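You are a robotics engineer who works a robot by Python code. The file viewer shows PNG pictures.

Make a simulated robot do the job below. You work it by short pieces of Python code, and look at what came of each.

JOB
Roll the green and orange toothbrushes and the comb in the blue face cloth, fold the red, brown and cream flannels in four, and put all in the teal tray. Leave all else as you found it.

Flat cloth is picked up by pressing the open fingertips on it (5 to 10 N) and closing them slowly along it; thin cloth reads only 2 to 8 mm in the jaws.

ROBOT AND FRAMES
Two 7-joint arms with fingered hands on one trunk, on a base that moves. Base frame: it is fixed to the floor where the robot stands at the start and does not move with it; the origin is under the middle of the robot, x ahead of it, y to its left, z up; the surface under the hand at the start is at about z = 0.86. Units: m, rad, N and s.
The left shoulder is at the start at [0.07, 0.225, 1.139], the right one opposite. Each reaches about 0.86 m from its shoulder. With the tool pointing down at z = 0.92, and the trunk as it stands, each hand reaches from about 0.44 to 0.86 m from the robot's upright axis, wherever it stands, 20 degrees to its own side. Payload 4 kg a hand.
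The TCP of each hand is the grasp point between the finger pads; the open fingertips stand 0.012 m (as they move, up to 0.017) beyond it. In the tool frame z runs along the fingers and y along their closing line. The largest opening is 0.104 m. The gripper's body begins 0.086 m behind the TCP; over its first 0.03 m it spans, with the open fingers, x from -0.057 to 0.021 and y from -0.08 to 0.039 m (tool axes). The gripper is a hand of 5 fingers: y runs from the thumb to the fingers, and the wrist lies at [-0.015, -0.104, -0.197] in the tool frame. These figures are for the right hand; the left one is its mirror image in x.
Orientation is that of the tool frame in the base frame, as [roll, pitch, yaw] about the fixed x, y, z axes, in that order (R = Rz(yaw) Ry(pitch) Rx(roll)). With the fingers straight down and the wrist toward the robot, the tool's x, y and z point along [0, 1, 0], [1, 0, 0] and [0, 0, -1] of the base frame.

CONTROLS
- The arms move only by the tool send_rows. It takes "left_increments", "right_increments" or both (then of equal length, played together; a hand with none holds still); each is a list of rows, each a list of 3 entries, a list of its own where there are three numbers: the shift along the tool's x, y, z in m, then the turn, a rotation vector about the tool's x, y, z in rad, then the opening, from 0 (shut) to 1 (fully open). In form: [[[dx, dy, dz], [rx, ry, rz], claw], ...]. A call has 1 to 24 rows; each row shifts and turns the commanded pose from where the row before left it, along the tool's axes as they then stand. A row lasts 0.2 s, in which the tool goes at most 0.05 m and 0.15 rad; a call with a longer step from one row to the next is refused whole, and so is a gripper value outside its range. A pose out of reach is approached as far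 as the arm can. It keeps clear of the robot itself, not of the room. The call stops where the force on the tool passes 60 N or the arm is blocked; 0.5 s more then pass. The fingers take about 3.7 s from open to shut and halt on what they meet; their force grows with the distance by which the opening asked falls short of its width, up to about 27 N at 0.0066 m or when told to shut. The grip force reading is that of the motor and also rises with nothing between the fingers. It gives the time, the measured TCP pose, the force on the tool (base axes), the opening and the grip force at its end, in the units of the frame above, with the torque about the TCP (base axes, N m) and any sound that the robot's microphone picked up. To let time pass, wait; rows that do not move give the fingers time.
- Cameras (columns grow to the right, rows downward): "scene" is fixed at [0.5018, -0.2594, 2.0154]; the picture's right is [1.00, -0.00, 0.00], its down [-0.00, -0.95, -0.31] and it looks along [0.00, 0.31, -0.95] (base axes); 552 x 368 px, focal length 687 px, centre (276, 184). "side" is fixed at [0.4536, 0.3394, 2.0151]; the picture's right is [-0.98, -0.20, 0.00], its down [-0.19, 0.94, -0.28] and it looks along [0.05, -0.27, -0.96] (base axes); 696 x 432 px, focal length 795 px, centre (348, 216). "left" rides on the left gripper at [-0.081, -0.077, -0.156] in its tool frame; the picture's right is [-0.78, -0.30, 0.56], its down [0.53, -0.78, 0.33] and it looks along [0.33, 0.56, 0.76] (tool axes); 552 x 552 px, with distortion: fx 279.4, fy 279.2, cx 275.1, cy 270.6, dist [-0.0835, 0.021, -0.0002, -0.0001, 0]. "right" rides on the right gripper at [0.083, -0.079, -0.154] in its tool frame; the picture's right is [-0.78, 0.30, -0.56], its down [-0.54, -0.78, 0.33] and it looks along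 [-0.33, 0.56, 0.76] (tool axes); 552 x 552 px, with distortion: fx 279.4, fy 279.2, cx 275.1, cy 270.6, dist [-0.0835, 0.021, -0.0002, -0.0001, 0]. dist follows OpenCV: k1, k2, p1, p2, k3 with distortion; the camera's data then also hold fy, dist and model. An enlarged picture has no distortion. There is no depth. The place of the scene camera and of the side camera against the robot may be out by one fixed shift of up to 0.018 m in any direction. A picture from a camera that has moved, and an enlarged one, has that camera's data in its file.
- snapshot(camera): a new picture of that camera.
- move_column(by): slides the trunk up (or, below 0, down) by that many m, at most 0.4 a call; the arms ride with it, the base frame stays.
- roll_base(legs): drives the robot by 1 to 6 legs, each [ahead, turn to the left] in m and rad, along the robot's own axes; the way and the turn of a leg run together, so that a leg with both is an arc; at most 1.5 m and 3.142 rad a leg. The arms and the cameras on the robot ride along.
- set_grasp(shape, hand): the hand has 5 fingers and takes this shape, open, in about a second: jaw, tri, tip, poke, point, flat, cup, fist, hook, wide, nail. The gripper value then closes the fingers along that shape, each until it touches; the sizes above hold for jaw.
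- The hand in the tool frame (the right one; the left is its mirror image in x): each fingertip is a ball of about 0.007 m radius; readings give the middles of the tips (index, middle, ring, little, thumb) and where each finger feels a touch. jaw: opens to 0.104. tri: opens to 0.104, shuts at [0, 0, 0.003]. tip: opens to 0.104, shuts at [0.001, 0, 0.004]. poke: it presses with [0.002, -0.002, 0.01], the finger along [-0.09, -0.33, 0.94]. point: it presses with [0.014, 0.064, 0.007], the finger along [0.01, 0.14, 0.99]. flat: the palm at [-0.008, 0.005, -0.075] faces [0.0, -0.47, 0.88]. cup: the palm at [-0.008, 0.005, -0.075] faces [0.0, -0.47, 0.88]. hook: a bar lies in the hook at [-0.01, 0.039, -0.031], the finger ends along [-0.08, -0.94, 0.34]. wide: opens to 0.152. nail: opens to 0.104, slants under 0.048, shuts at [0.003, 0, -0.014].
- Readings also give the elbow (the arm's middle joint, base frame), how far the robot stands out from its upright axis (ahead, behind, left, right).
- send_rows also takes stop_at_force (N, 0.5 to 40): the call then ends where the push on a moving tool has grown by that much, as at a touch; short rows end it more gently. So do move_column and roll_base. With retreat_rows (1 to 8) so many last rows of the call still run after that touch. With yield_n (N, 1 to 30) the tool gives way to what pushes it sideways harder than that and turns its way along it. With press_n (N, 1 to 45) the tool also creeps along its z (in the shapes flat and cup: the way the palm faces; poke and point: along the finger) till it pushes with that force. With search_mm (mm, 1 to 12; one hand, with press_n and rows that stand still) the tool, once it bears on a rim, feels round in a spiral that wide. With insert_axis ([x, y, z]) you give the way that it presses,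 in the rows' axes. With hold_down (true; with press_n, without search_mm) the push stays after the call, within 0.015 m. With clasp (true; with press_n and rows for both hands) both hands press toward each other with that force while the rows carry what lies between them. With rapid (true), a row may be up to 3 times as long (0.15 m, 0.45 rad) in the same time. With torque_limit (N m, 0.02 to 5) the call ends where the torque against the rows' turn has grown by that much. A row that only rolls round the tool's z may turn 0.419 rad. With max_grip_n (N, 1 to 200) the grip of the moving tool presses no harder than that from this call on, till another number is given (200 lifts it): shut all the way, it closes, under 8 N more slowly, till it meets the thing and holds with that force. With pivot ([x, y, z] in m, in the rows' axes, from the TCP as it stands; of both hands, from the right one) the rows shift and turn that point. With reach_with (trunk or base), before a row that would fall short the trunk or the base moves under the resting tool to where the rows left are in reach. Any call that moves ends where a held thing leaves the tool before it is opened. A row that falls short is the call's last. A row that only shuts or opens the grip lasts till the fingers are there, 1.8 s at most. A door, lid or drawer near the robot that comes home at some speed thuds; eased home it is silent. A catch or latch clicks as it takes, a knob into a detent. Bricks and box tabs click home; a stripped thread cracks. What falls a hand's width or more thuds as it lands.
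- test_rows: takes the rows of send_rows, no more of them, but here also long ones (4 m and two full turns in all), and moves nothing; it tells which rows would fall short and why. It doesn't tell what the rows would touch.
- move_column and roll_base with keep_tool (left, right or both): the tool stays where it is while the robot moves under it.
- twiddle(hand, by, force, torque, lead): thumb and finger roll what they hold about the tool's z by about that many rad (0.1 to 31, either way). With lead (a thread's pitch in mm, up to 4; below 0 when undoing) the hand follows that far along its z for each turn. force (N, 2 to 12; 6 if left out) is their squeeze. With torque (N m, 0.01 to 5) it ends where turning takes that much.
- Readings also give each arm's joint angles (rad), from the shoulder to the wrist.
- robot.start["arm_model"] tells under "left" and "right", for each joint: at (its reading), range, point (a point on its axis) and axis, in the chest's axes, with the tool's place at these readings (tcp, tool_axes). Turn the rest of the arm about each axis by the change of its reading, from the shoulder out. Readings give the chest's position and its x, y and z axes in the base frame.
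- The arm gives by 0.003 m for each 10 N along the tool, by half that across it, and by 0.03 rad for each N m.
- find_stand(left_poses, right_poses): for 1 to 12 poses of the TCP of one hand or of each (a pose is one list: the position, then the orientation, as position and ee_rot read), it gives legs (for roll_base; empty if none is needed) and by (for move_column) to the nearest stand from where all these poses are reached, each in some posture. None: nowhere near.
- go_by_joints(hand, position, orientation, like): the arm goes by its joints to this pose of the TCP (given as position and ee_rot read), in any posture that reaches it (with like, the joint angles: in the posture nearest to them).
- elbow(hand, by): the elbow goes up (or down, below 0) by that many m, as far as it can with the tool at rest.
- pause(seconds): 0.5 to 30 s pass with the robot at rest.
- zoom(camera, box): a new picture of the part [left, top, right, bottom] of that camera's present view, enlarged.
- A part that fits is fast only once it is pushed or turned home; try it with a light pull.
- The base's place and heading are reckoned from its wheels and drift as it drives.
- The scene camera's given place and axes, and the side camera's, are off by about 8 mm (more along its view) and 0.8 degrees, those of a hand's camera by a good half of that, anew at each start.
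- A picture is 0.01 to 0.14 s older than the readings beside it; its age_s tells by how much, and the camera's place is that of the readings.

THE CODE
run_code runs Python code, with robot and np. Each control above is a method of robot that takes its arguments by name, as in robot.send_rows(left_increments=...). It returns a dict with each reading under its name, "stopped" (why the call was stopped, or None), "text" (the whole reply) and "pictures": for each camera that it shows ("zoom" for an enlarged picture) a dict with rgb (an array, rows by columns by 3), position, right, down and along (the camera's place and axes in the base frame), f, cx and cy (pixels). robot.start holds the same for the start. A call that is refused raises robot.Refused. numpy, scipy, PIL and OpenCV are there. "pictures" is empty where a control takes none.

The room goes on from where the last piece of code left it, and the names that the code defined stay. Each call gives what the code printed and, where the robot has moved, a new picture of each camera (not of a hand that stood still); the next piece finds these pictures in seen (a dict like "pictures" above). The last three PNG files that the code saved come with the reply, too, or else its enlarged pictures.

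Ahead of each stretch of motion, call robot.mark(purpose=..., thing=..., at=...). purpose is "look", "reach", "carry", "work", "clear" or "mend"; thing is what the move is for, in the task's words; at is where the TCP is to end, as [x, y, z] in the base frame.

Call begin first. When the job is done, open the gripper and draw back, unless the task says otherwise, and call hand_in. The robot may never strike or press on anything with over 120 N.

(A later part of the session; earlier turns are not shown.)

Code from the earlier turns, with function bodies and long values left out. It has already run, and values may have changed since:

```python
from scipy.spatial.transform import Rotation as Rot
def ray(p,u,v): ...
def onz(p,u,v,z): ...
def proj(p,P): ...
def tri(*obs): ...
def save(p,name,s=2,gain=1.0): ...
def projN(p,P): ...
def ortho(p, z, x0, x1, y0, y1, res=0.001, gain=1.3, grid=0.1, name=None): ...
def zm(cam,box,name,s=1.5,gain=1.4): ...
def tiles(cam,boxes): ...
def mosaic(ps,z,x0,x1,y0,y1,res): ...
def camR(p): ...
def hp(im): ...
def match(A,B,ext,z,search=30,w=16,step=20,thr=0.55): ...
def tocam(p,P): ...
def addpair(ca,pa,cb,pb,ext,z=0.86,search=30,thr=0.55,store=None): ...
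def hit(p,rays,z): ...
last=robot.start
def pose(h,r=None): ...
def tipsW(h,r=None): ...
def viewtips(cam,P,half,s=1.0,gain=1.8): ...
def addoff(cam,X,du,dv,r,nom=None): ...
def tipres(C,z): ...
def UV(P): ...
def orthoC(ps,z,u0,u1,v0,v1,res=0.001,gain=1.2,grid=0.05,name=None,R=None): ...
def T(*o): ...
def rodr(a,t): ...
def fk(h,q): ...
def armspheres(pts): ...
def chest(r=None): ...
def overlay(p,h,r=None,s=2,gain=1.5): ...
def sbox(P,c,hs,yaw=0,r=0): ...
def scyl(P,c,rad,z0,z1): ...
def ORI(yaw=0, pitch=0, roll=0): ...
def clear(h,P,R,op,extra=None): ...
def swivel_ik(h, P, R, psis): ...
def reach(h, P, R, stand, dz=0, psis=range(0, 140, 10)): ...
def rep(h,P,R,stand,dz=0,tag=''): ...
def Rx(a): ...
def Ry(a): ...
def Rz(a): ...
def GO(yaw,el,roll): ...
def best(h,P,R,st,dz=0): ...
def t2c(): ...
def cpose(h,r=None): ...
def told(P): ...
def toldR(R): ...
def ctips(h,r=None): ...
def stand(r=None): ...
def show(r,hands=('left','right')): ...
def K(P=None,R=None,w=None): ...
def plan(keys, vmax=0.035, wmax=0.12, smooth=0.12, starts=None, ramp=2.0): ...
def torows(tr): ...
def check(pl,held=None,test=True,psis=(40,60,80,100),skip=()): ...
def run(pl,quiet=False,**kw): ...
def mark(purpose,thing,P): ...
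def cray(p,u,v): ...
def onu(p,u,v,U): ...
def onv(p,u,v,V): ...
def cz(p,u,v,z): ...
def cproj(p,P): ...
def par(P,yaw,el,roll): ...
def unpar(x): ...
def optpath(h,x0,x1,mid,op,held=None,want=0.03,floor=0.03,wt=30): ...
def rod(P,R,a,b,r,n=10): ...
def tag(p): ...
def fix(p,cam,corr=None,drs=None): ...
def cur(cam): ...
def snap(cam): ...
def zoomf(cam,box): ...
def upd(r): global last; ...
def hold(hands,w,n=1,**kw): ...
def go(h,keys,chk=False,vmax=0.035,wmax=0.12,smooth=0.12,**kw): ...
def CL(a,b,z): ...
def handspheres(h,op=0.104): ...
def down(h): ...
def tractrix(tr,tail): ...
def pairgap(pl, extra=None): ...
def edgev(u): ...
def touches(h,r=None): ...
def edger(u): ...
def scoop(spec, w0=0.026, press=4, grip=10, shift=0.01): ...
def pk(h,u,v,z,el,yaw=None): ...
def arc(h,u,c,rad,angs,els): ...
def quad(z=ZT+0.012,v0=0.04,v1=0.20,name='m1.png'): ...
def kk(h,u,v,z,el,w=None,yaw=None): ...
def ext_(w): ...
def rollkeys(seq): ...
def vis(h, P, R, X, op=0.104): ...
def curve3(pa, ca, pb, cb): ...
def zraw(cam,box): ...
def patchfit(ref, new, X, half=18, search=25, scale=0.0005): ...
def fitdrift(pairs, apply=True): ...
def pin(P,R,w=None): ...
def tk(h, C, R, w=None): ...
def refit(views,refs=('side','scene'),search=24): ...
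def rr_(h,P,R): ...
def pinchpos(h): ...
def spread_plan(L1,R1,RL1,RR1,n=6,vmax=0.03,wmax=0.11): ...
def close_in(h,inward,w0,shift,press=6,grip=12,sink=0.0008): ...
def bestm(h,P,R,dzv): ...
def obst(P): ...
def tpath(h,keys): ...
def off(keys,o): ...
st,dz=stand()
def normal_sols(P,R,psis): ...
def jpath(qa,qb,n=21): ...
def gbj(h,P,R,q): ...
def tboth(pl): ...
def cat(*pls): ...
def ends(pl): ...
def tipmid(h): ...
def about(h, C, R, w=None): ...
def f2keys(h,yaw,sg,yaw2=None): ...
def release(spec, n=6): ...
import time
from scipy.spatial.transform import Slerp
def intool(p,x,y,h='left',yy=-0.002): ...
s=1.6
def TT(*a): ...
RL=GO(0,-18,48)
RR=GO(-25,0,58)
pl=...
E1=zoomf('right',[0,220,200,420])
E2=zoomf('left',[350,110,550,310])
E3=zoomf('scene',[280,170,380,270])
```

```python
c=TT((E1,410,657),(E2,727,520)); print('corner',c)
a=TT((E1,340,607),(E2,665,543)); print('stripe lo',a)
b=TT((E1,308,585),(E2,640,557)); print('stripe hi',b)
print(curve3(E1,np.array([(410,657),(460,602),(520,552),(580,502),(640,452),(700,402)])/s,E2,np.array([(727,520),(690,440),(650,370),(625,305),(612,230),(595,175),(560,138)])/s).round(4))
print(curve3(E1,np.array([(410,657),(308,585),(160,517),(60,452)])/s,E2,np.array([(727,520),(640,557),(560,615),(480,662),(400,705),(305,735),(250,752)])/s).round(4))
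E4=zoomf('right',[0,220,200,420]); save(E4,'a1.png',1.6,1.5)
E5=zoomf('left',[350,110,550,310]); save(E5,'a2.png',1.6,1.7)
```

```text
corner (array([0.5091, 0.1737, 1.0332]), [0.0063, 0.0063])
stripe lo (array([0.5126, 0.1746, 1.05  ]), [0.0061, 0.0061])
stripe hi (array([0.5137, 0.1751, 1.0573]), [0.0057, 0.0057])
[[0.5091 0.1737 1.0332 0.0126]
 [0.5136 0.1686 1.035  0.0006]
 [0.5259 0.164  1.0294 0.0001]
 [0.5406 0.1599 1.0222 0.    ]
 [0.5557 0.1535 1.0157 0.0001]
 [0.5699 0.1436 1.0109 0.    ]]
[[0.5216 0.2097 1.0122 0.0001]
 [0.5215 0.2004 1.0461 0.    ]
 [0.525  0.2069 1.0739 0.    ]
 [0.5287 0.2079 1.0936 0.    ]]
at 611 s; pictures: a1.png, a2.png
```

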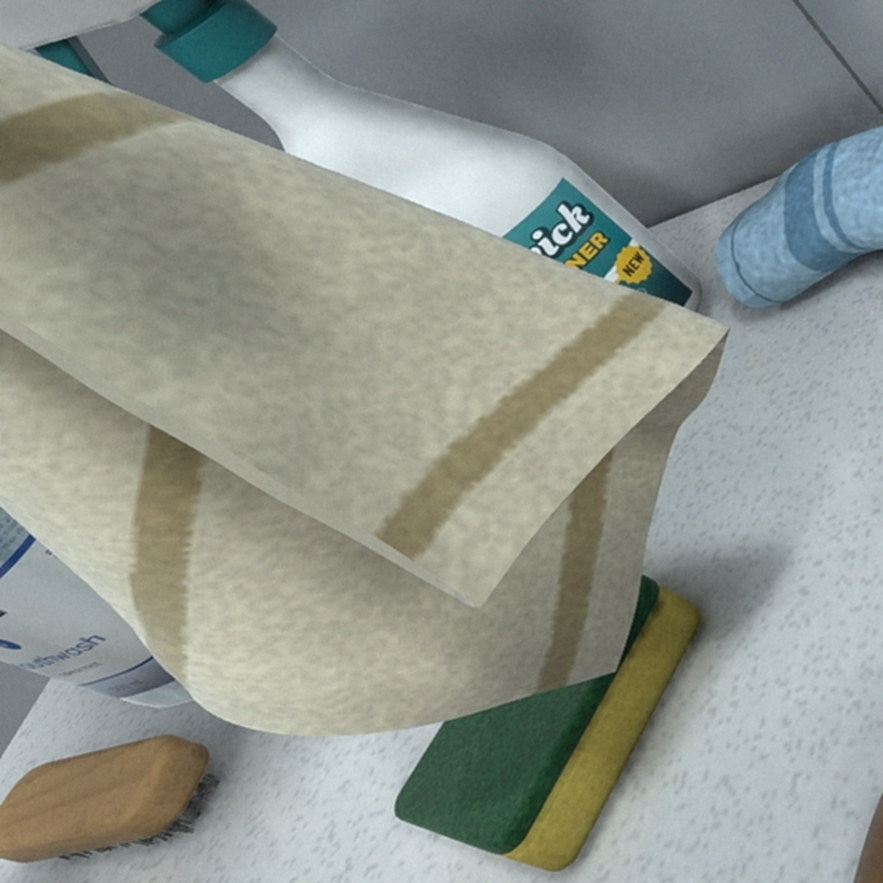

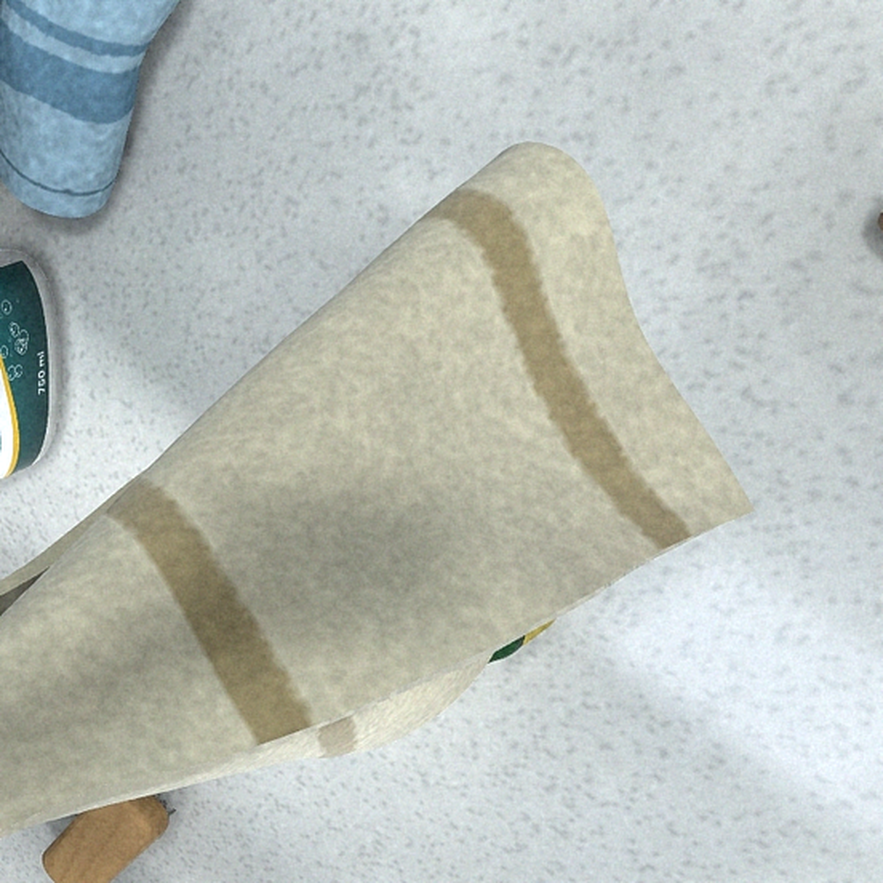

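```python
c=TT((E4,481,607),(E5,752,511)); print('corner',c)
Lm=tipmid('left'); print(Lm)
for yl,L1 in ((28,np.array([0.585,0.21,1.215])),(35,np.array([0.585,0.21,1.215]))):
    RL=GO(yl,-22,44)
    Cc=L1+Rz(yl)@(np.array([0.51,0.168,1.032])-Lm); print('pred corner',Cc)
    RR=GO(-58,0,62)
    e1=Rz(yl)@np.array([0.2,0.2,0.96]); e2=Rz(yl)@np.array([0.87,-0.28,-0.4])
    G=Cc+0.017*e1+0.02*e2
    pre=G-0.065*RR[:,2]
    pl=plan({'left':[about('left',L1,RL)],'right':[tk('right',pre,RR,0.046)]},vmax=0.02,wmax=0.06)
    check(pl); pairgap(pl)
    pl2=plan({'left':[K()],'right':[tk('right',G,RR,0.046)]},starts=ends(pl)); check(cat(pl,pl2)); pairgap(pl2)
```

```text
corner (array([0.5125, 0.1658, 1.0325]), [0.0002, 0.0002])
[0.5665 0.2148 1.2233]
pred corner [0.5571 0.1421 1.0237]
left 12 rows; hand {'cab': (0.023, 12)} low 0.3440 arm {} joint margin -0.04
right 12 rows; hand {} low 0.1505 arm {} joint margin 0.17
  test: every row is in reach
left fingertips at the last pose, as now bent (base frame): [[0.629, 0.022, 1.211], [0.64, 0.005, 1.254], [0.643, 0.012, 1.27], [0.645, 0.018, 1.282], [0.616, 0.023, 1.22]]
right fingertips at the last pose, as now bent (base frame): [[0.549, -0.076, 1.061], [0.507, -0.051, 1.07], [0.492, -0.052, 1.058], [0.481, -0.053, 1.051], [0.533, -0.017, 1.062]]
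hand gap 0.123 at row 2
left 16 rows; hand {'cab': (0.023, 16)} low 0.3440 arm {} joint margin -0.04
right 16 rows; hand {} low 0.1381 arm {} joint margin 0.16
  test: every row is in reach
left fingertips at the last pose, as now bent (base frame): [[0.629, 0.022, 1.211], [0.64, 0.005, 1.254], [0.643, 0.012, 1.27], [0.645, 0.018, 1.282], [0.616, 0.023, 1.22]]
right fingertips at the last pose, as now bent (base frame): [[0.604, -0.062, 1.031], [0.563, -0.037, 1.039], [0.547, -0.038, 1.028], [0.536, -0.039, 1.02], [0.588, -0.003, 1.032]]
hand gap 0.095 at row 4
pred corner [0.5656 0.1392 1.0237]
left 13 rows; hand {'cab': (0.021, 13)} low 0.3440 arm {} joint margin -0.07
right 13 rows; hand {} low 0.1505 arm {} joint margin 0.19
  test: every row is in reach
left fingertips at the last pose, as now bent (base frame): [[0.629, 0.023, 1.211], [0.642, 0.007, 1.254], [0.644, 0.015, 1.27], [0.645, 0.021, 1.281], [0.615, 0.022, 1.219]]
right fingertips at the last pose, as now bent (base frame): [[0.556, -0.079, 1.062], [0.514, -0.054, 1.07], [0.499, -0.055, 1.058], [0.488, -0.056, 1.051], [0.54, -0.02, 1.062]]
hand gap 0.124 at row 1
left 17 rows; hand {'cab': (0.021, 17)} low 0.3440 arm {} joint margin -0.07
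right 17 rows; hand {} low 0.1381 arm {} joint margin 0.17
  test: every row is in reach
left fingertips at the last pose, as now bent (base frame): [[0.629, 0.023, 1.211], [0.642, 0.007, 1.254], [0.644, 0.015, 1.27], [0.645, 0.021, 1.281], [0.615, 0.022, 1.219]]
right fingertips at the last pose, as now bent (base frame): [[0.611, -0.065, 1.031], [0.57, -0.04, 1.039], [0.554, -0.041, 1.028], [0.543, -0.042, 1.02], [0.595, -0.006, 1.032]]
hand gap 0.090 at row 4
at 611 s; pictures: scene, side
```

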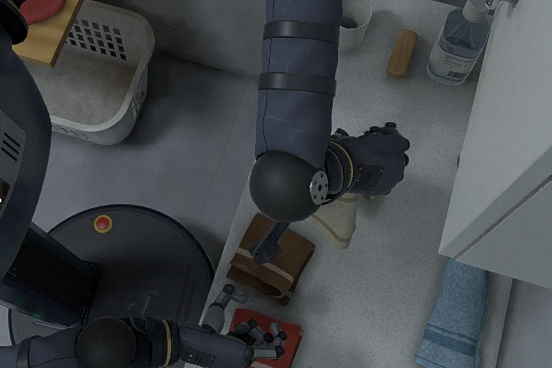

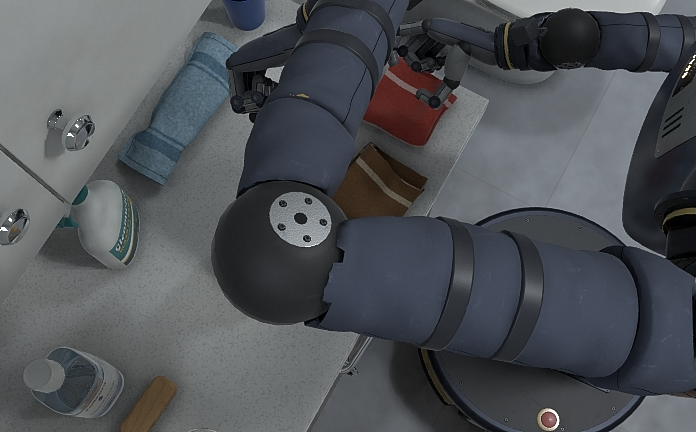

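```python
yl=26; L1=np.array([0.578,0.21,1.215]); RL=GO(yl,-24,45)
Cc=L1+Rz(yl)@(np.array([0.511,0.168,1.032])-Lm)
RR=GO(-60,0,62)
e1=Rz(yl)@np.array([0.2,0.2,0.96]); e2=Rz(yl)@np.array([0.87,-0.28,-0.4])
G=Cc+0.017*e1+0.02*e2; pre=G-0.078*RR[:,2]
P0,R0r=cpose('right')
pl=plan({'left':[about('left',(Lm*0.25+L1*0.75),GO(20,-22.5,46)),about('left',L1,RL)],'right':[tk('right',(0.485,0.05,1.055),GO(-43,0,60),0.046),tk('right',pre,RR,0.046)]},vmax=0.016,wmax=0.05,smooth=0.4,ramp=4)
check(pl); pairgap(pl); t=tboth(pl); print(t[0])
if t[0].startswith('every'):
    r=run(pl)
    time.sleep(1.5)
    F1=zoomf('right',[120,200,360,440]); save(F1,'a1.png',1.6,1.5)
    F2=zoomf('left',[330,110,550,330]); save(F2,'a2.png',1.6,1.7)
```

```text
left 18 rows; hand {'cab': (0.029, 18)} low 0.3429 arm {} joint margin -0.04
right 18 rows; hand {} low 0.1505 arm {} joint margin 0.07
  test: every row is in reach
left fingertips at the last pose, as now bent (base frame): [[0.622, 0.024, 1.211], [0.634, 0.006, 1.254], [0.638, 0.013, 1.269], [0.641, 0.018, 1.281], [0.609, 0.025, 1.22]]
right fingertips at the last pose, as now bent (base frame): [[0.529, -0.073, 1.068], [0.488, -0.047, 1.076], [0.472, -0.048, 1.065], [0.461, -0.048, 1.057], [0.515, -0.014, 1.068]]
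hand gap 0.124 at row 0
every row is in reach
t 615.9 stopped: None
 left: P [0.5705 0.2213 1.2089] yaw/el/roll 25.6 -23.8 44.7 F [0.2, 0.0, 2.8] w 0.0004 g 11.6 elbow [0.44 0.34 1.5 ]
 right: P [0.5195 0.1216 1.0602] yaw/el/roll -59.8 -0.1 62.0 F [0.4, -2.6, -1.5] w 0.0441 g 0.0 elbow [ 0.22 -0.17  1.07]
at 616 s; pictures: scene, right, left, side, a1.png, a2.png
```

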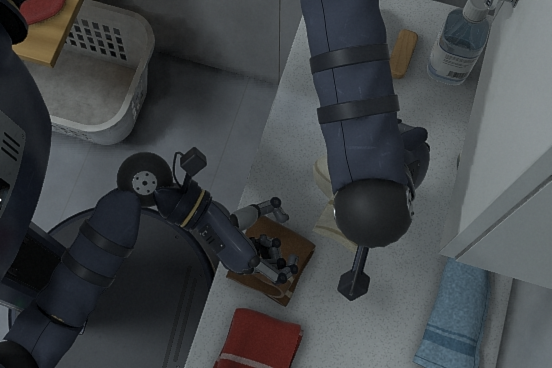

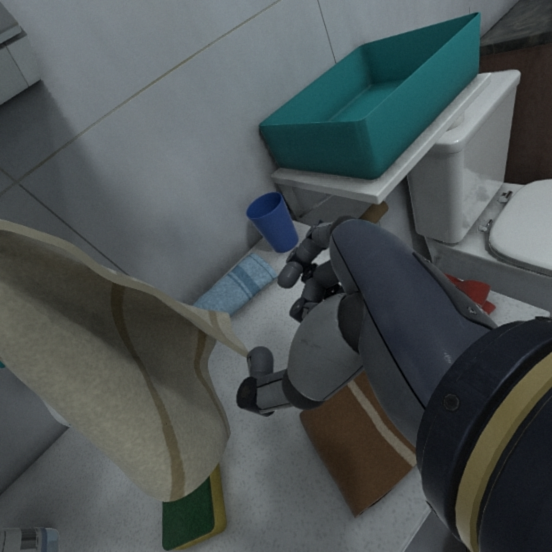

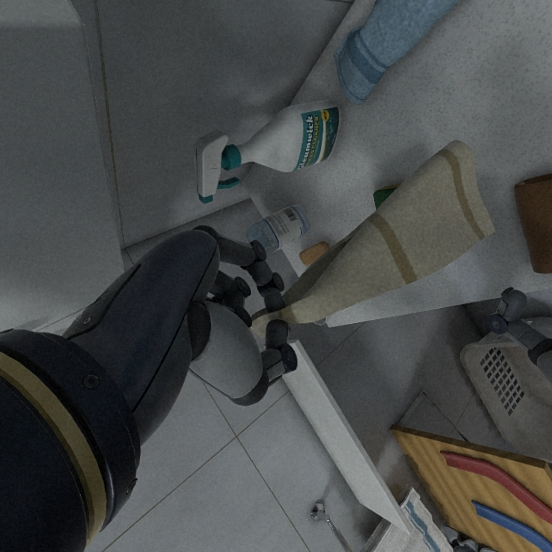

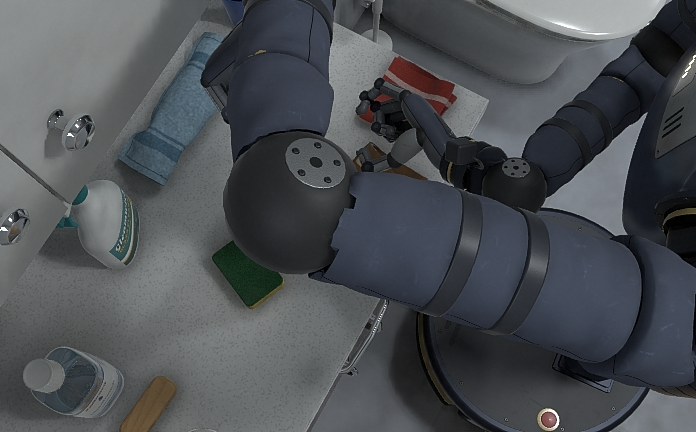

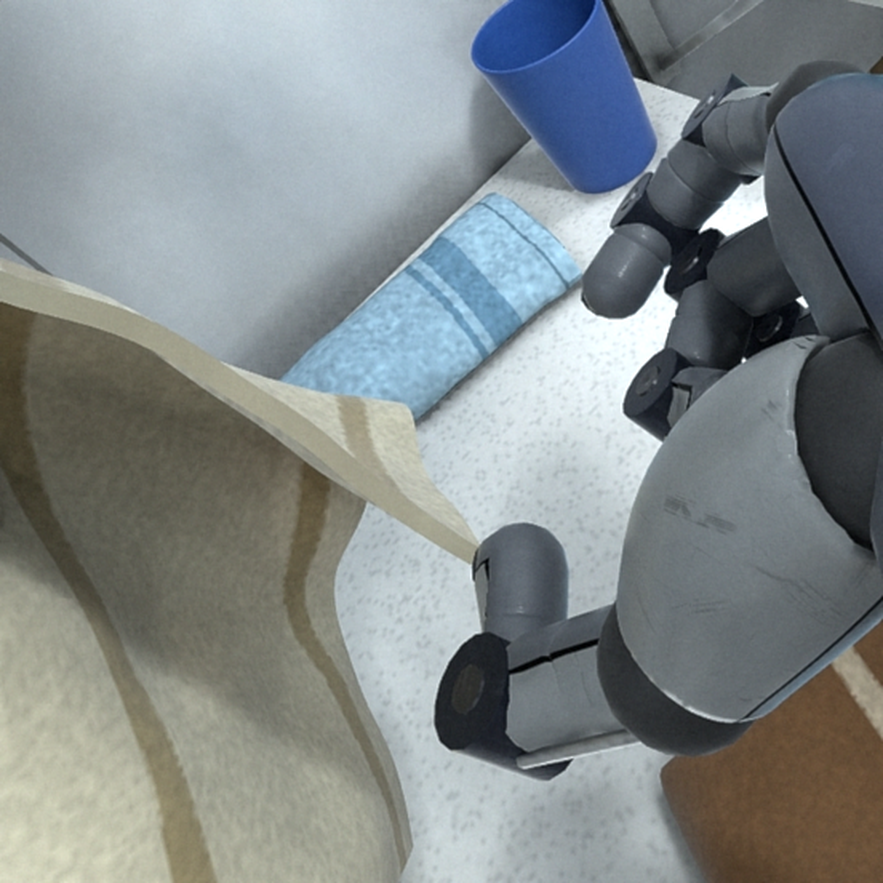

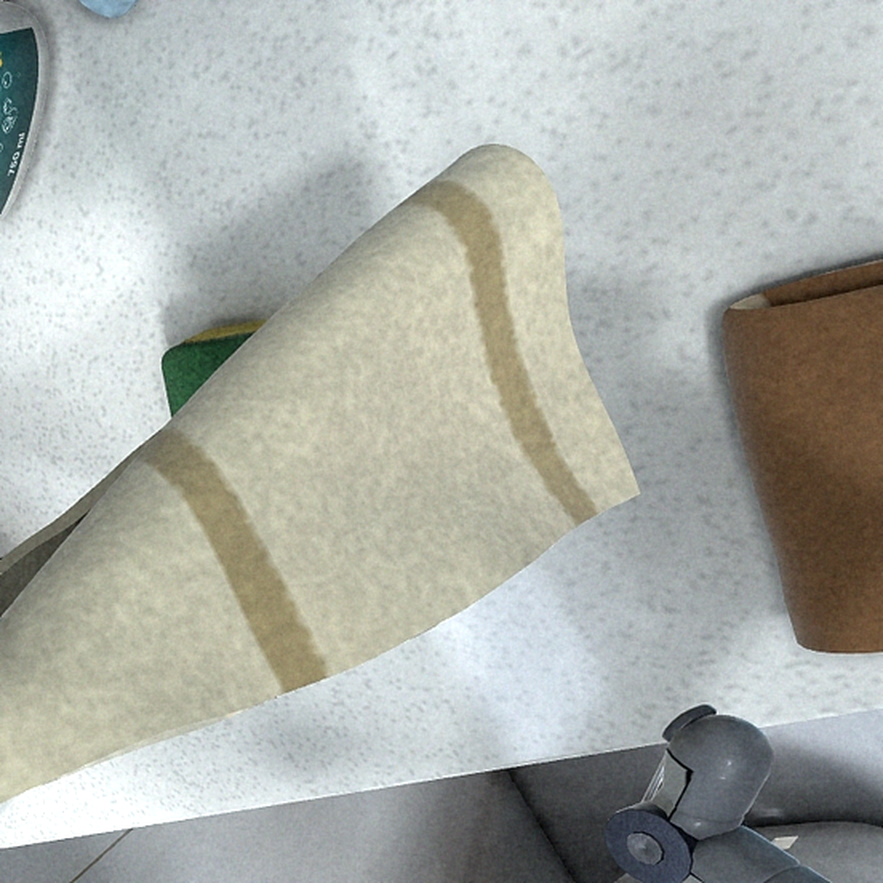

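```python
F3=zoomf('right',[120,200,360,440]); save(F3,'a1.png',1.6,1.5)
F4=zoomf('left',[330,110,550,330]); save(F4,'a2.png',1.6,1.7)
print('corner',TT((F1,484,552),(F2,639,493)))
print('stripe lo',TT((F1,338,462),(F2,598,514)))
print('stripe hi',TT((F1,312,443),(F2,578,525)))
print(curve3(F1,np.array([(482,548),(465,515),(445,488),(428,462),(418,438),(412,410)])/s,F2,np.array([(639,493),(615,430),(590,375),(572,330),(565,270),(562,210),(545,170)])/s).round(4))
print(curve3(F1,np.array([(482,548),(400,500),(320,448),(240,385),(160,335),(80,292)])/s,F2,np.array([(639,493),(598,514),(550,548),(500,585),(440,622),(380,655),(325,678),(280,695)])/s).round(4))
print(ctips('right')[[0,4]])
```

```text
corner (array([0.5387, 0.1476, 1.0258]), [0.0011, 0.0011])
stripe lo (array([0.5476, 0.1477, 1.0645]), [0.0062, 0.0062])
stripe hi (array([0.5486, 0.1483, 1.0721]), [0.0061, 0.0061])
[[0.539  0.1473 1.0269 0.0021]
 [0.5412 0.1441 1.0359 0.0012]
 [0.5479 0.1425 1.0393 0.    ]
 [0.5584 0.1412 1.0387 0.    ]
 [0.5606 0.1389 1.0444 0.    ]
 [0.5563 0.1353 1.0556 0.    ]]
[[0.539  0.1473 1.0269 0.0021]
 [0.5426 0.1504 1.0522 0.    ]
 [0.544  0.1531 1.0767 0.    ]
 [0.5464 0.1539 1.0986 0.0001]
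 [0.5485 0.1563 1.1161 0.0001]
 [0.5509 0.1594 1.1305 0.0001]]
[[0.5255 0.0902 1.0665]
 [0.4933 0.1426 1.0682]]
at 616 s; pictures: a1.png, a2.png
```

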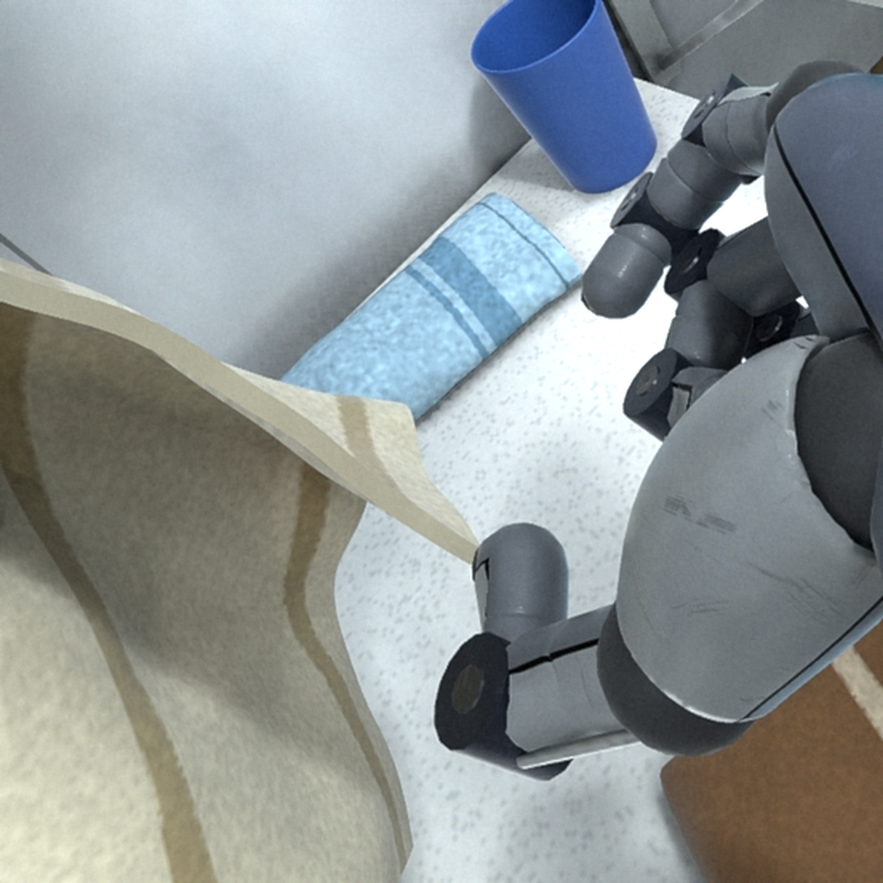

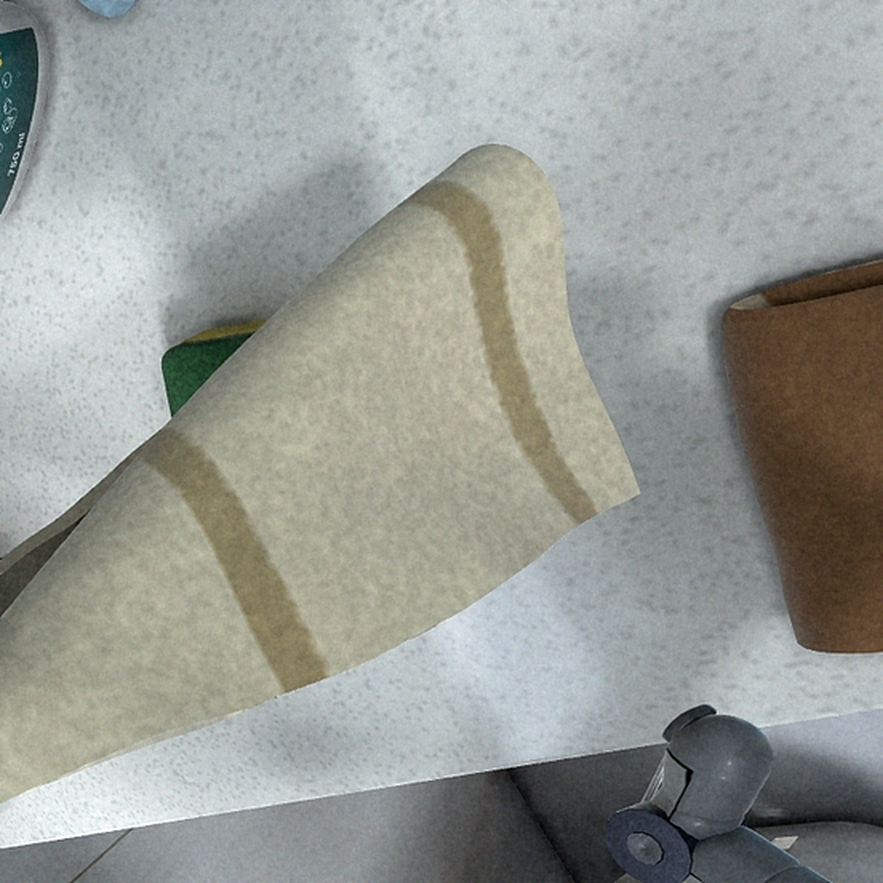

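```python
C=np.array([0.5387,0.1478,1.0245]); e1=np.array([0.10,0.10,0.99]); e1/=np.linalg.norm(e1)
for q in [(615,430),(590,375),(572,330)]:
    o,d=cray(F2,q[0]/s,q[1]/s); X=o+d*((C-o)@e1)/(d@e1); print(X.round(4),np.linalg.norm(X-C).round(4),((X-C)/np.linalg.norm(X-C)).round(2), np.array(cproj(F1,X))*s)
e2=np.array([0.99,-0.03,-0.097]); G=C+0.017*e1+0.021*e2; print(G)
for yaw,el,roll in [(-62,0,62),(-62,0,78),(-68,0,78),(-75,0,78),(-62,10,80),(-55,0,82),(-62,-10,80)]:
    Rq=GO(yaw,el,roll); print(yaw,el,roll,bestm('right',tk('right',G,Rq)[0],Rq,dz), tpath('right',[tk('right',G-0.035*e2,Rq),tk('right',G,Rq)]))
```

```text
[0.5537 0.1475 1.023 ] 0.0151 [ 0.99 -0.02 -0.1 ] [452.6484 523.2294]
[0.5673 0.1466 1.0217] 0.0287 [ 0.99 -0.04 -0.1 ] [430.7152 493.5572]
[0.5781 0.1454 1.0208] 0.0396 [ 0.99 -0.06 -0.09] [415.5944 470.2877]
[0.5612 0.1489 1.0393]
-62 0 62 0.28 (3, 'every row is in reach')
-62 0 78 0.06 (4, 'every row is in reach')
-68 0 78 0.07 (4, "right hand would fall short: row 3, 4 (row 3: the arm would meet the robot's body; short by 0.004 m and 0.017 rad; the last pose is in reach with the trunk moved by -0.1 m; with reach_with the robot looks for a place from which the rows are in reach)")
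-75 0 78 -0.0 (4, "right hand would fall short: row 2, 3, 4 (row 2: the arm would meet the robot's body; short by 0.003 m and 0.017 rad; the last pose is in reach with the trunk moved by -0.5 m; with reach_with the robot looks for a place from which the rows are in reach)")
-62 10 80 0.02 (4, 'every row is in reach')
-55 0 82 0.14 (4, 'right hand would fall short: row 4 (row 4: joint 7 at its end (1 is at the shoulder); short by 0.008 m and 0.017 rad; another posture of the arm reaches the last pose; with reach_with the robot looks for a place from which the rows are in reach)')
-62 -10 80 0.18 (4, "right hand would fall short: row 4 (row 4: the arm would meet the robot's body; short by 0.023 m and 0.017 rad; the last pose is in reach with the trunk moved by -0.05 m; with reach_with the robot looks for a place from which the rows are in reach)")
at 616 s; pictures: scene, side
```

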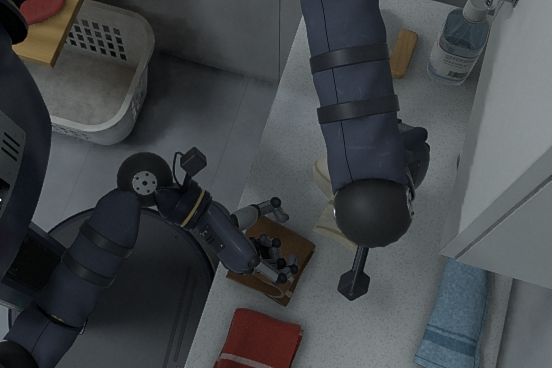

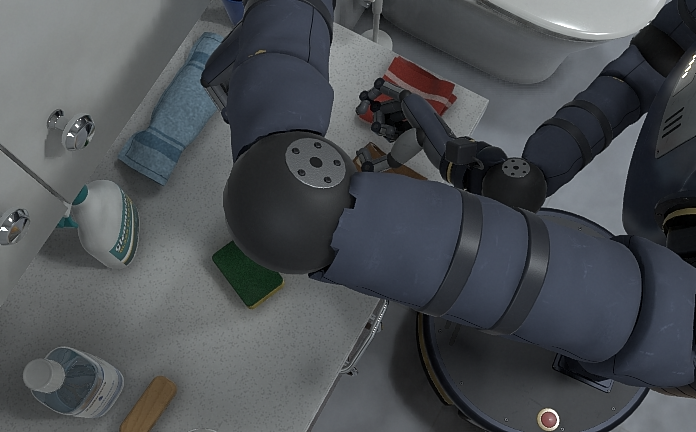

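```python
Rq=GO(-62,0,76)
keys=[tk('right',G-0.038*e2+[0,-0.004,0.006],GO(-61,0,70),0.046),tk('right',G,Rq,0.046)]
pl=plan({'right':keys},vmax=0.014,wmax=0.06,smooth=0.2); check(pl)
r=run(pl)
print(ctips('right')[[0,4]],tipmid('right'),G)
G1=zoomf('right',[180,230,340,390]); save(G1,'a1.png',1.6,1.5)
G2=zoomf('left',[420,150,550,280]); save(G2,'a2.png',1.6,1.7)
```

```text
right 8 rows; hand {} low 0.1327 arm {} joint margin 0.00
  test: every row is in reach
right fingertips at the last pose, as now bent (base frame): [[0.587, -0.058, 1.039], [0.547, -0.03, 1.038], [0.534, -0.03, 1.024], [0.525, -0.029, 1.014], [0.576, 0.002, 1.039]]
t 618.2 stopped: None
 right: P [0.5722 0.1558 1.0344] yaw/el/roll -62.0 0.1 75.9 F [-0.3, -1.2, -3.0] w 0.0441 g 0.1 elbow [ 0.29 -0.15  1.09]
[[0.576  0.1236 1.038 ]
 [0.5455 0.177  1.0391]] [0.5607 0.1503 1.0386] [0.5612 0.1489 1.0393]
at 618 s; pictures: scene, right, side, a1.png, a2.png
```

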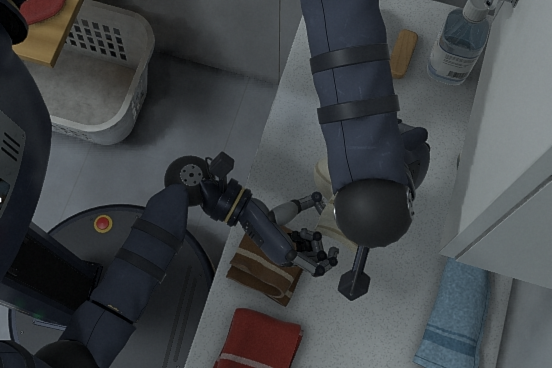

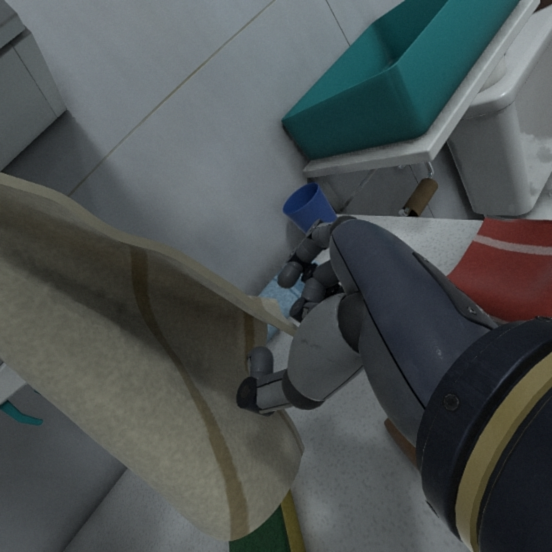

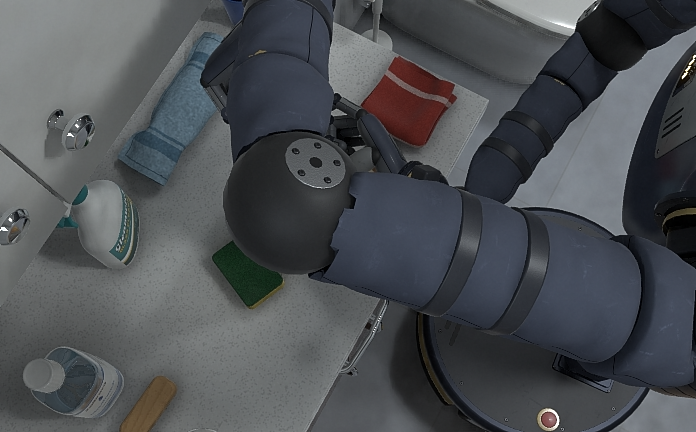

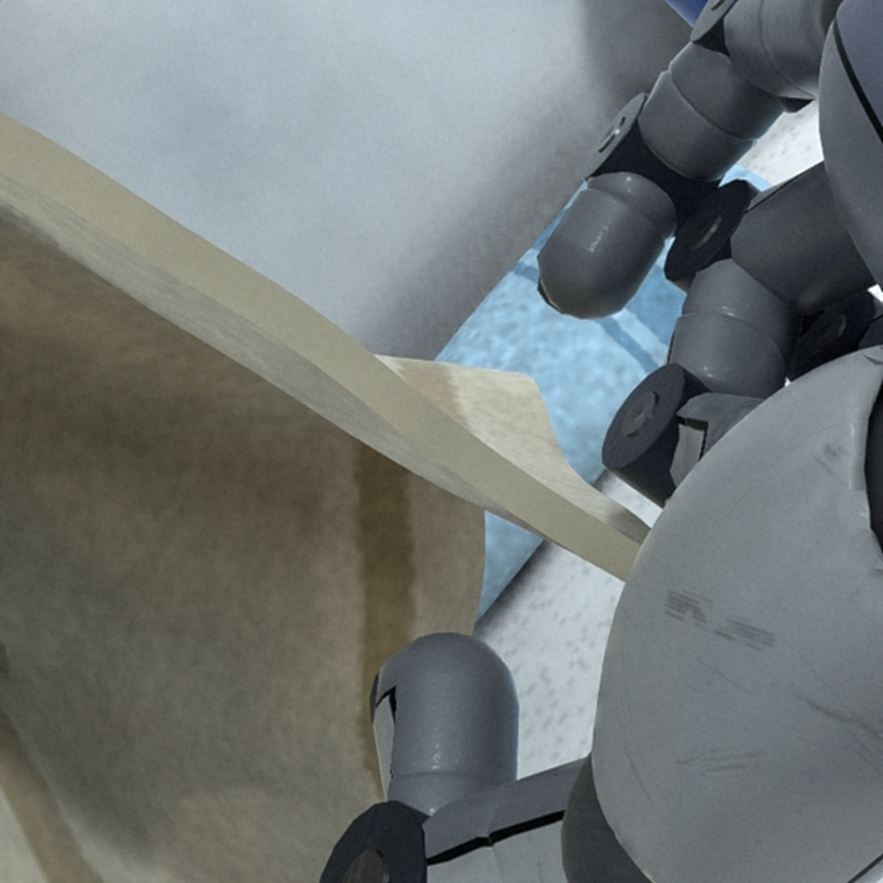

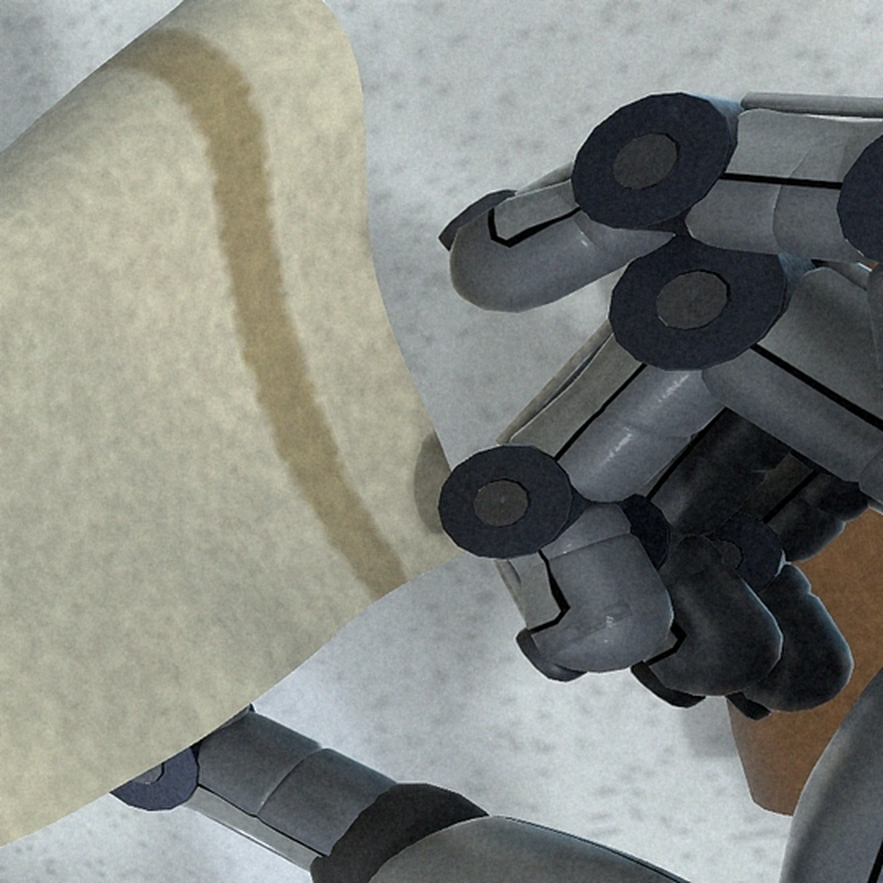

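```python
r=hold('right',[0.036,0.028,0.02,0.012,0.004,0,0],max_grip_n=12)
touches('right')
G3=zoomf('right',[180,230,340,390]); save(G3,'a1.png',1.6,1.5)
G4=zoomf('left',[420,150,550,280]); save(G4,'a2.png',1.6,1.7)
print(tipmid('left'),tipmid('right'),np.linalg.norm(tipmid('left')-tipmid('right')))
```

```text
t 622.7 stopped: None
 right: P [0.5729 0.1556 1.0342] yaw/el/roll -62.1 0.1 75.8 F [-0.4, -1.4, -2.7] w 0.0027 g 12.5 elbow [ 0.29 -0.15  1.09]
[0.5776 0.2102 1.2152] [0.5602 0.1501 1.0416] 0.18448320669718618
at 625 s; pictures: scene, right, side, a1.png, a2.png
```

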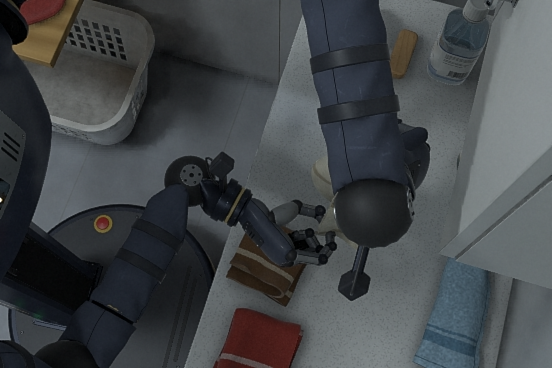

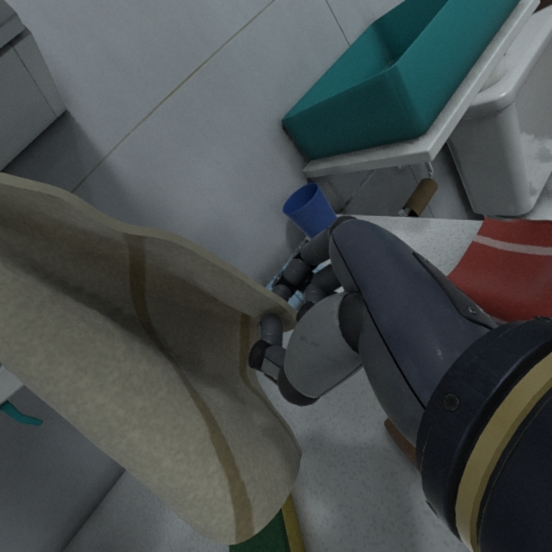

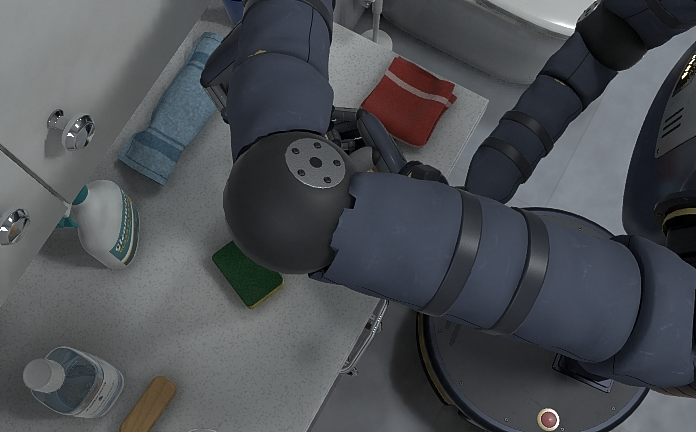

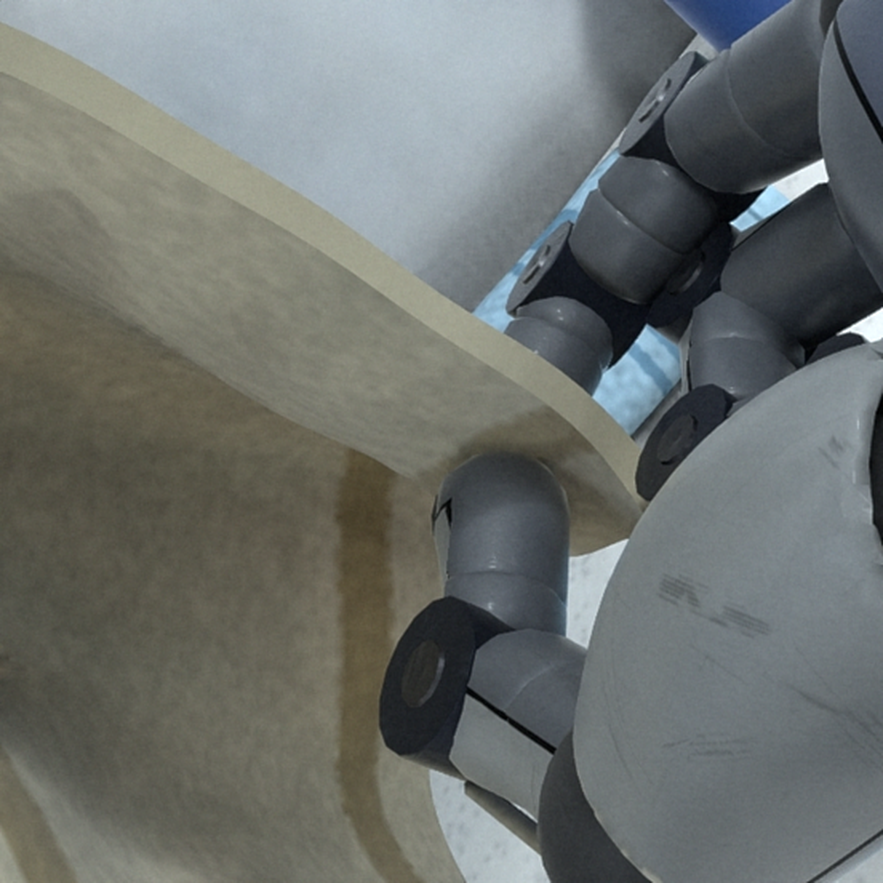

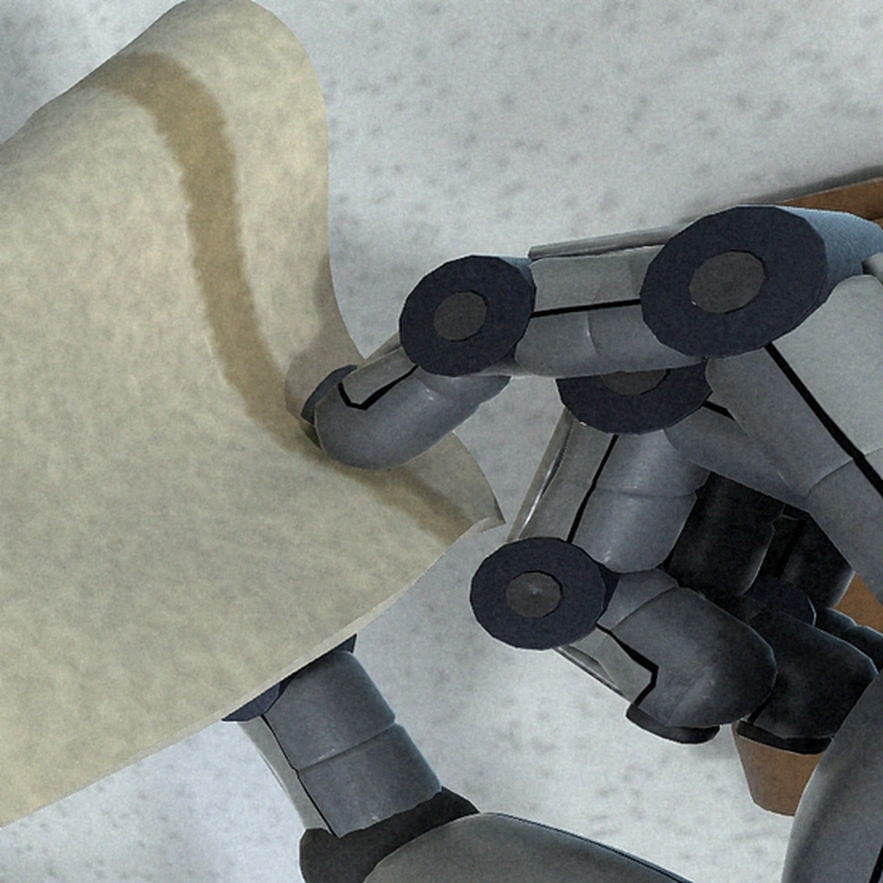

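```python
L0=tipmid('left'); R0p=tipmid('right'); RL0=cpose('left')[1]; RR0=cpose('right')[1]
RL1=GO(0,-4,-4); RR1=GO(0,-4,0)
sl=Slerp([0,1],Rot.from_matrix([RL0,RL1])); sr=Slerp([0,1],Rot.from_matrix([RR0,RR1]))
Lend=np.array([0.612,0.226,1.100]); dend=np.array([0,-0.182,0.011]); d0=R0p-L0
kl=[];kr=[]
for t in np.linspace(0,1,9)[1:]:
    td=1-(1-t)**1.5
    L=L0+(Lend-L0)*np.array([t,t,t**1.8])
    d=d0/np.linalg.norm(d0)*(1-td)+dend/np.linalg.norm(dend)*td; d*=(0.182-0.008*np.sin(np.pi*t))/np.linalg.norm(d)
    kl.append(about('left',L,sl(min(1,td*1.0)).as_matrix())); kr.append(about('right',L+d,sr(t).as_matrix()))
    print(round(t,2),L.round(3),(L+d).round(3))
plS=plan({'left':kl,'right':kr},vmax=0.022,wmax=0.085,smooth=0.1,ramp=3)
check(plS); pairgap(plS)
mL=np.array(last['left_fingertips'])[[0,4]].mean(0); mR=np.array(last['right_fingertips'])[[0,4]].mean(0)
print([round(float(np.linalg.norm((a[0]+a[1]@mL)-(b[0]+b[1]@mR))),3) for a,b in zip(plS['left'],plS['right'])])
```

```text
0.12 [0.582 0.212 1.212] [0.566 0.122 1.059]
0.25 [0.586 0.214 1.206] [0.573 0.093 1.078]
0.38 [0.59  0.216 1.195] [0.58 0.07 1.1 ]
0.5 [0.595 0.218 1.182] [0.588 0.056 1.119]
0.62 [0.599 0.22  1.166] [0.595 0.049 1.131]
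0.75 [0.603 0.222 1.147] [0.601 0.046 1.134]
0.88 [0.608 0.224 1.125] [0.607 0.045 1.128]
1.0 [0.612 0.226 1.1  ] [0.612 0.044 1.111]
left 23 rows; hand {'cab': (0.029, 0)} low 0.2316 arm {} joint margin -0.03
right 23 rows; hand {} low 0.1333 arm {} joint margin 0.06
  test: every row is in reach
left fingertips at the last pose, as now bent (base frame): [[0.659, 0.025, 1.1], [0.659, 0.045, 1.143], [0.664, 0.061, 1.149], [0.666, 0.073, 1.153], [0.646, 0.034, 1.101]]
right fingertips at the last pose, as now bent (base frame): [[0.605, -0.146, 1.109], [0.594, -0.157, 1.155], [0.587, -0.172, 1.162], [0.584, -0.183, 1.167], [0.589, -0.142, 1.113]]
hand gap -0.015 at row 23
[0.184, 0.184, 0.182, 0.18, 0.179, 0.177, 0.176, 0.175, 0.174, 0.174, 0.173, 0.173, 0.174, 0.174, 0.174, 0.175, 0.176, 0.177, 0.178, 0.179, 0.18, 0.181, 0.182, 0.182]
at 625 s; pictures: scene, side
```

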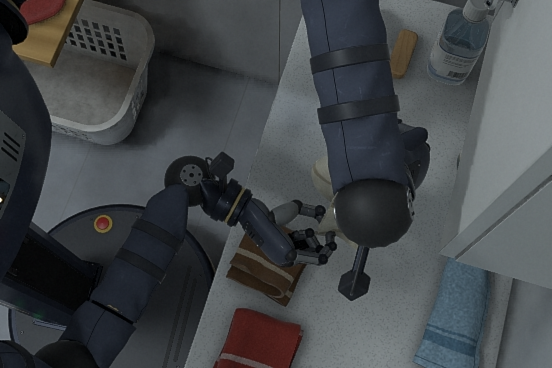

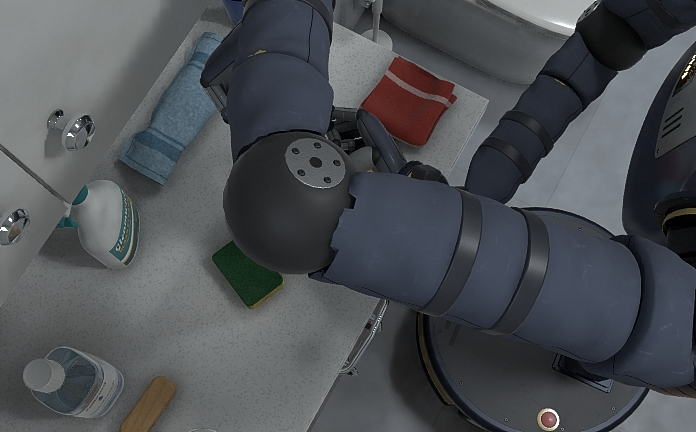

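```python
def mkspread(RL1,RR1):
    sl=Slerp([0,1],Rot.from_matrix([RL0,RL1])); sr=Slerp([0,1],Rot.from_matrix([RR0,RR1]))
    kl=[];kr=[]
    for t in np.linspace(0,1,9)[1:]:
        td=1-(1-t)**1.5
        L=L0+(Lend-L0)*np.array([t,t,t**1.8])
        d=d0/np.linalg.norm(d0)*(1-td)+dend/np.linalg.norm(dend)*td; d*=(0.182-0.008*np.sin(np.pi*t))/np.linalg.norm(d)
        kl.append(about('left',L,sl(td).as_matrix())); kr.append(about('right',L+d,sr(t).as_matrix()))
    return plan({'left':kl,'right':kr},vmax=0.022,wmax=0.085,smooth=0.1,ramp=3)
for a,b in [((-6,-4,-14),(6,-4,7)),((-8,-4,-15),(8,-4,9))]:
    plS=mkspread(GO(*a),GO(*b)); pairgap(plS)
check(plS)
print(tpath('left',[K(*plS['left'][i][:2]) for i in (6,12,18,-1)]+[K((0.745,0.225,0.965),GO(-8,0,-15)),K((0.635,0.225,0.885),GO(-8,15,-15))]))
print(tpath('right',[K(*plS['right'][i][:2]) for i in (6,12,18,-1)]+[K((0.745,0.045,0.975),GO(8,0,9)),K((0.625,0.045,0.885),GO(8,15,9))]))
```

```text
hand gap 0.048 at row 23
hand gap 0.060 at row 16
left 23 rows; hand {'cab': (0.029, 0)} low 0.2311 arm {} joint margin -0.03
right 23 rows; hand {} low 0.1333 arm {} joint margin 0.06
  test: every row is in reach
left fingertips at the last pose, as now bent (base frame): [[0.659, 0.025, 1.1], [0.665, 0.051, 1.139], [0.671, 0.067, 1.142], [0.675, 0.08, 1.144], [0.647, 0.034, 1.1]]
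right fingertips at the last pose, as now bent (base frame): [[0.605, -0.145, 1.109], [0.595, -0.164, 1.152], [0.59, -0.18, 1.157], [0.588, -0.193, 1.16], [0.589, -0.144, 1.112]]
(15, 'every row is in reach')
(19, 'every row is in reach')
at 625 s; pictures: scene, side
```

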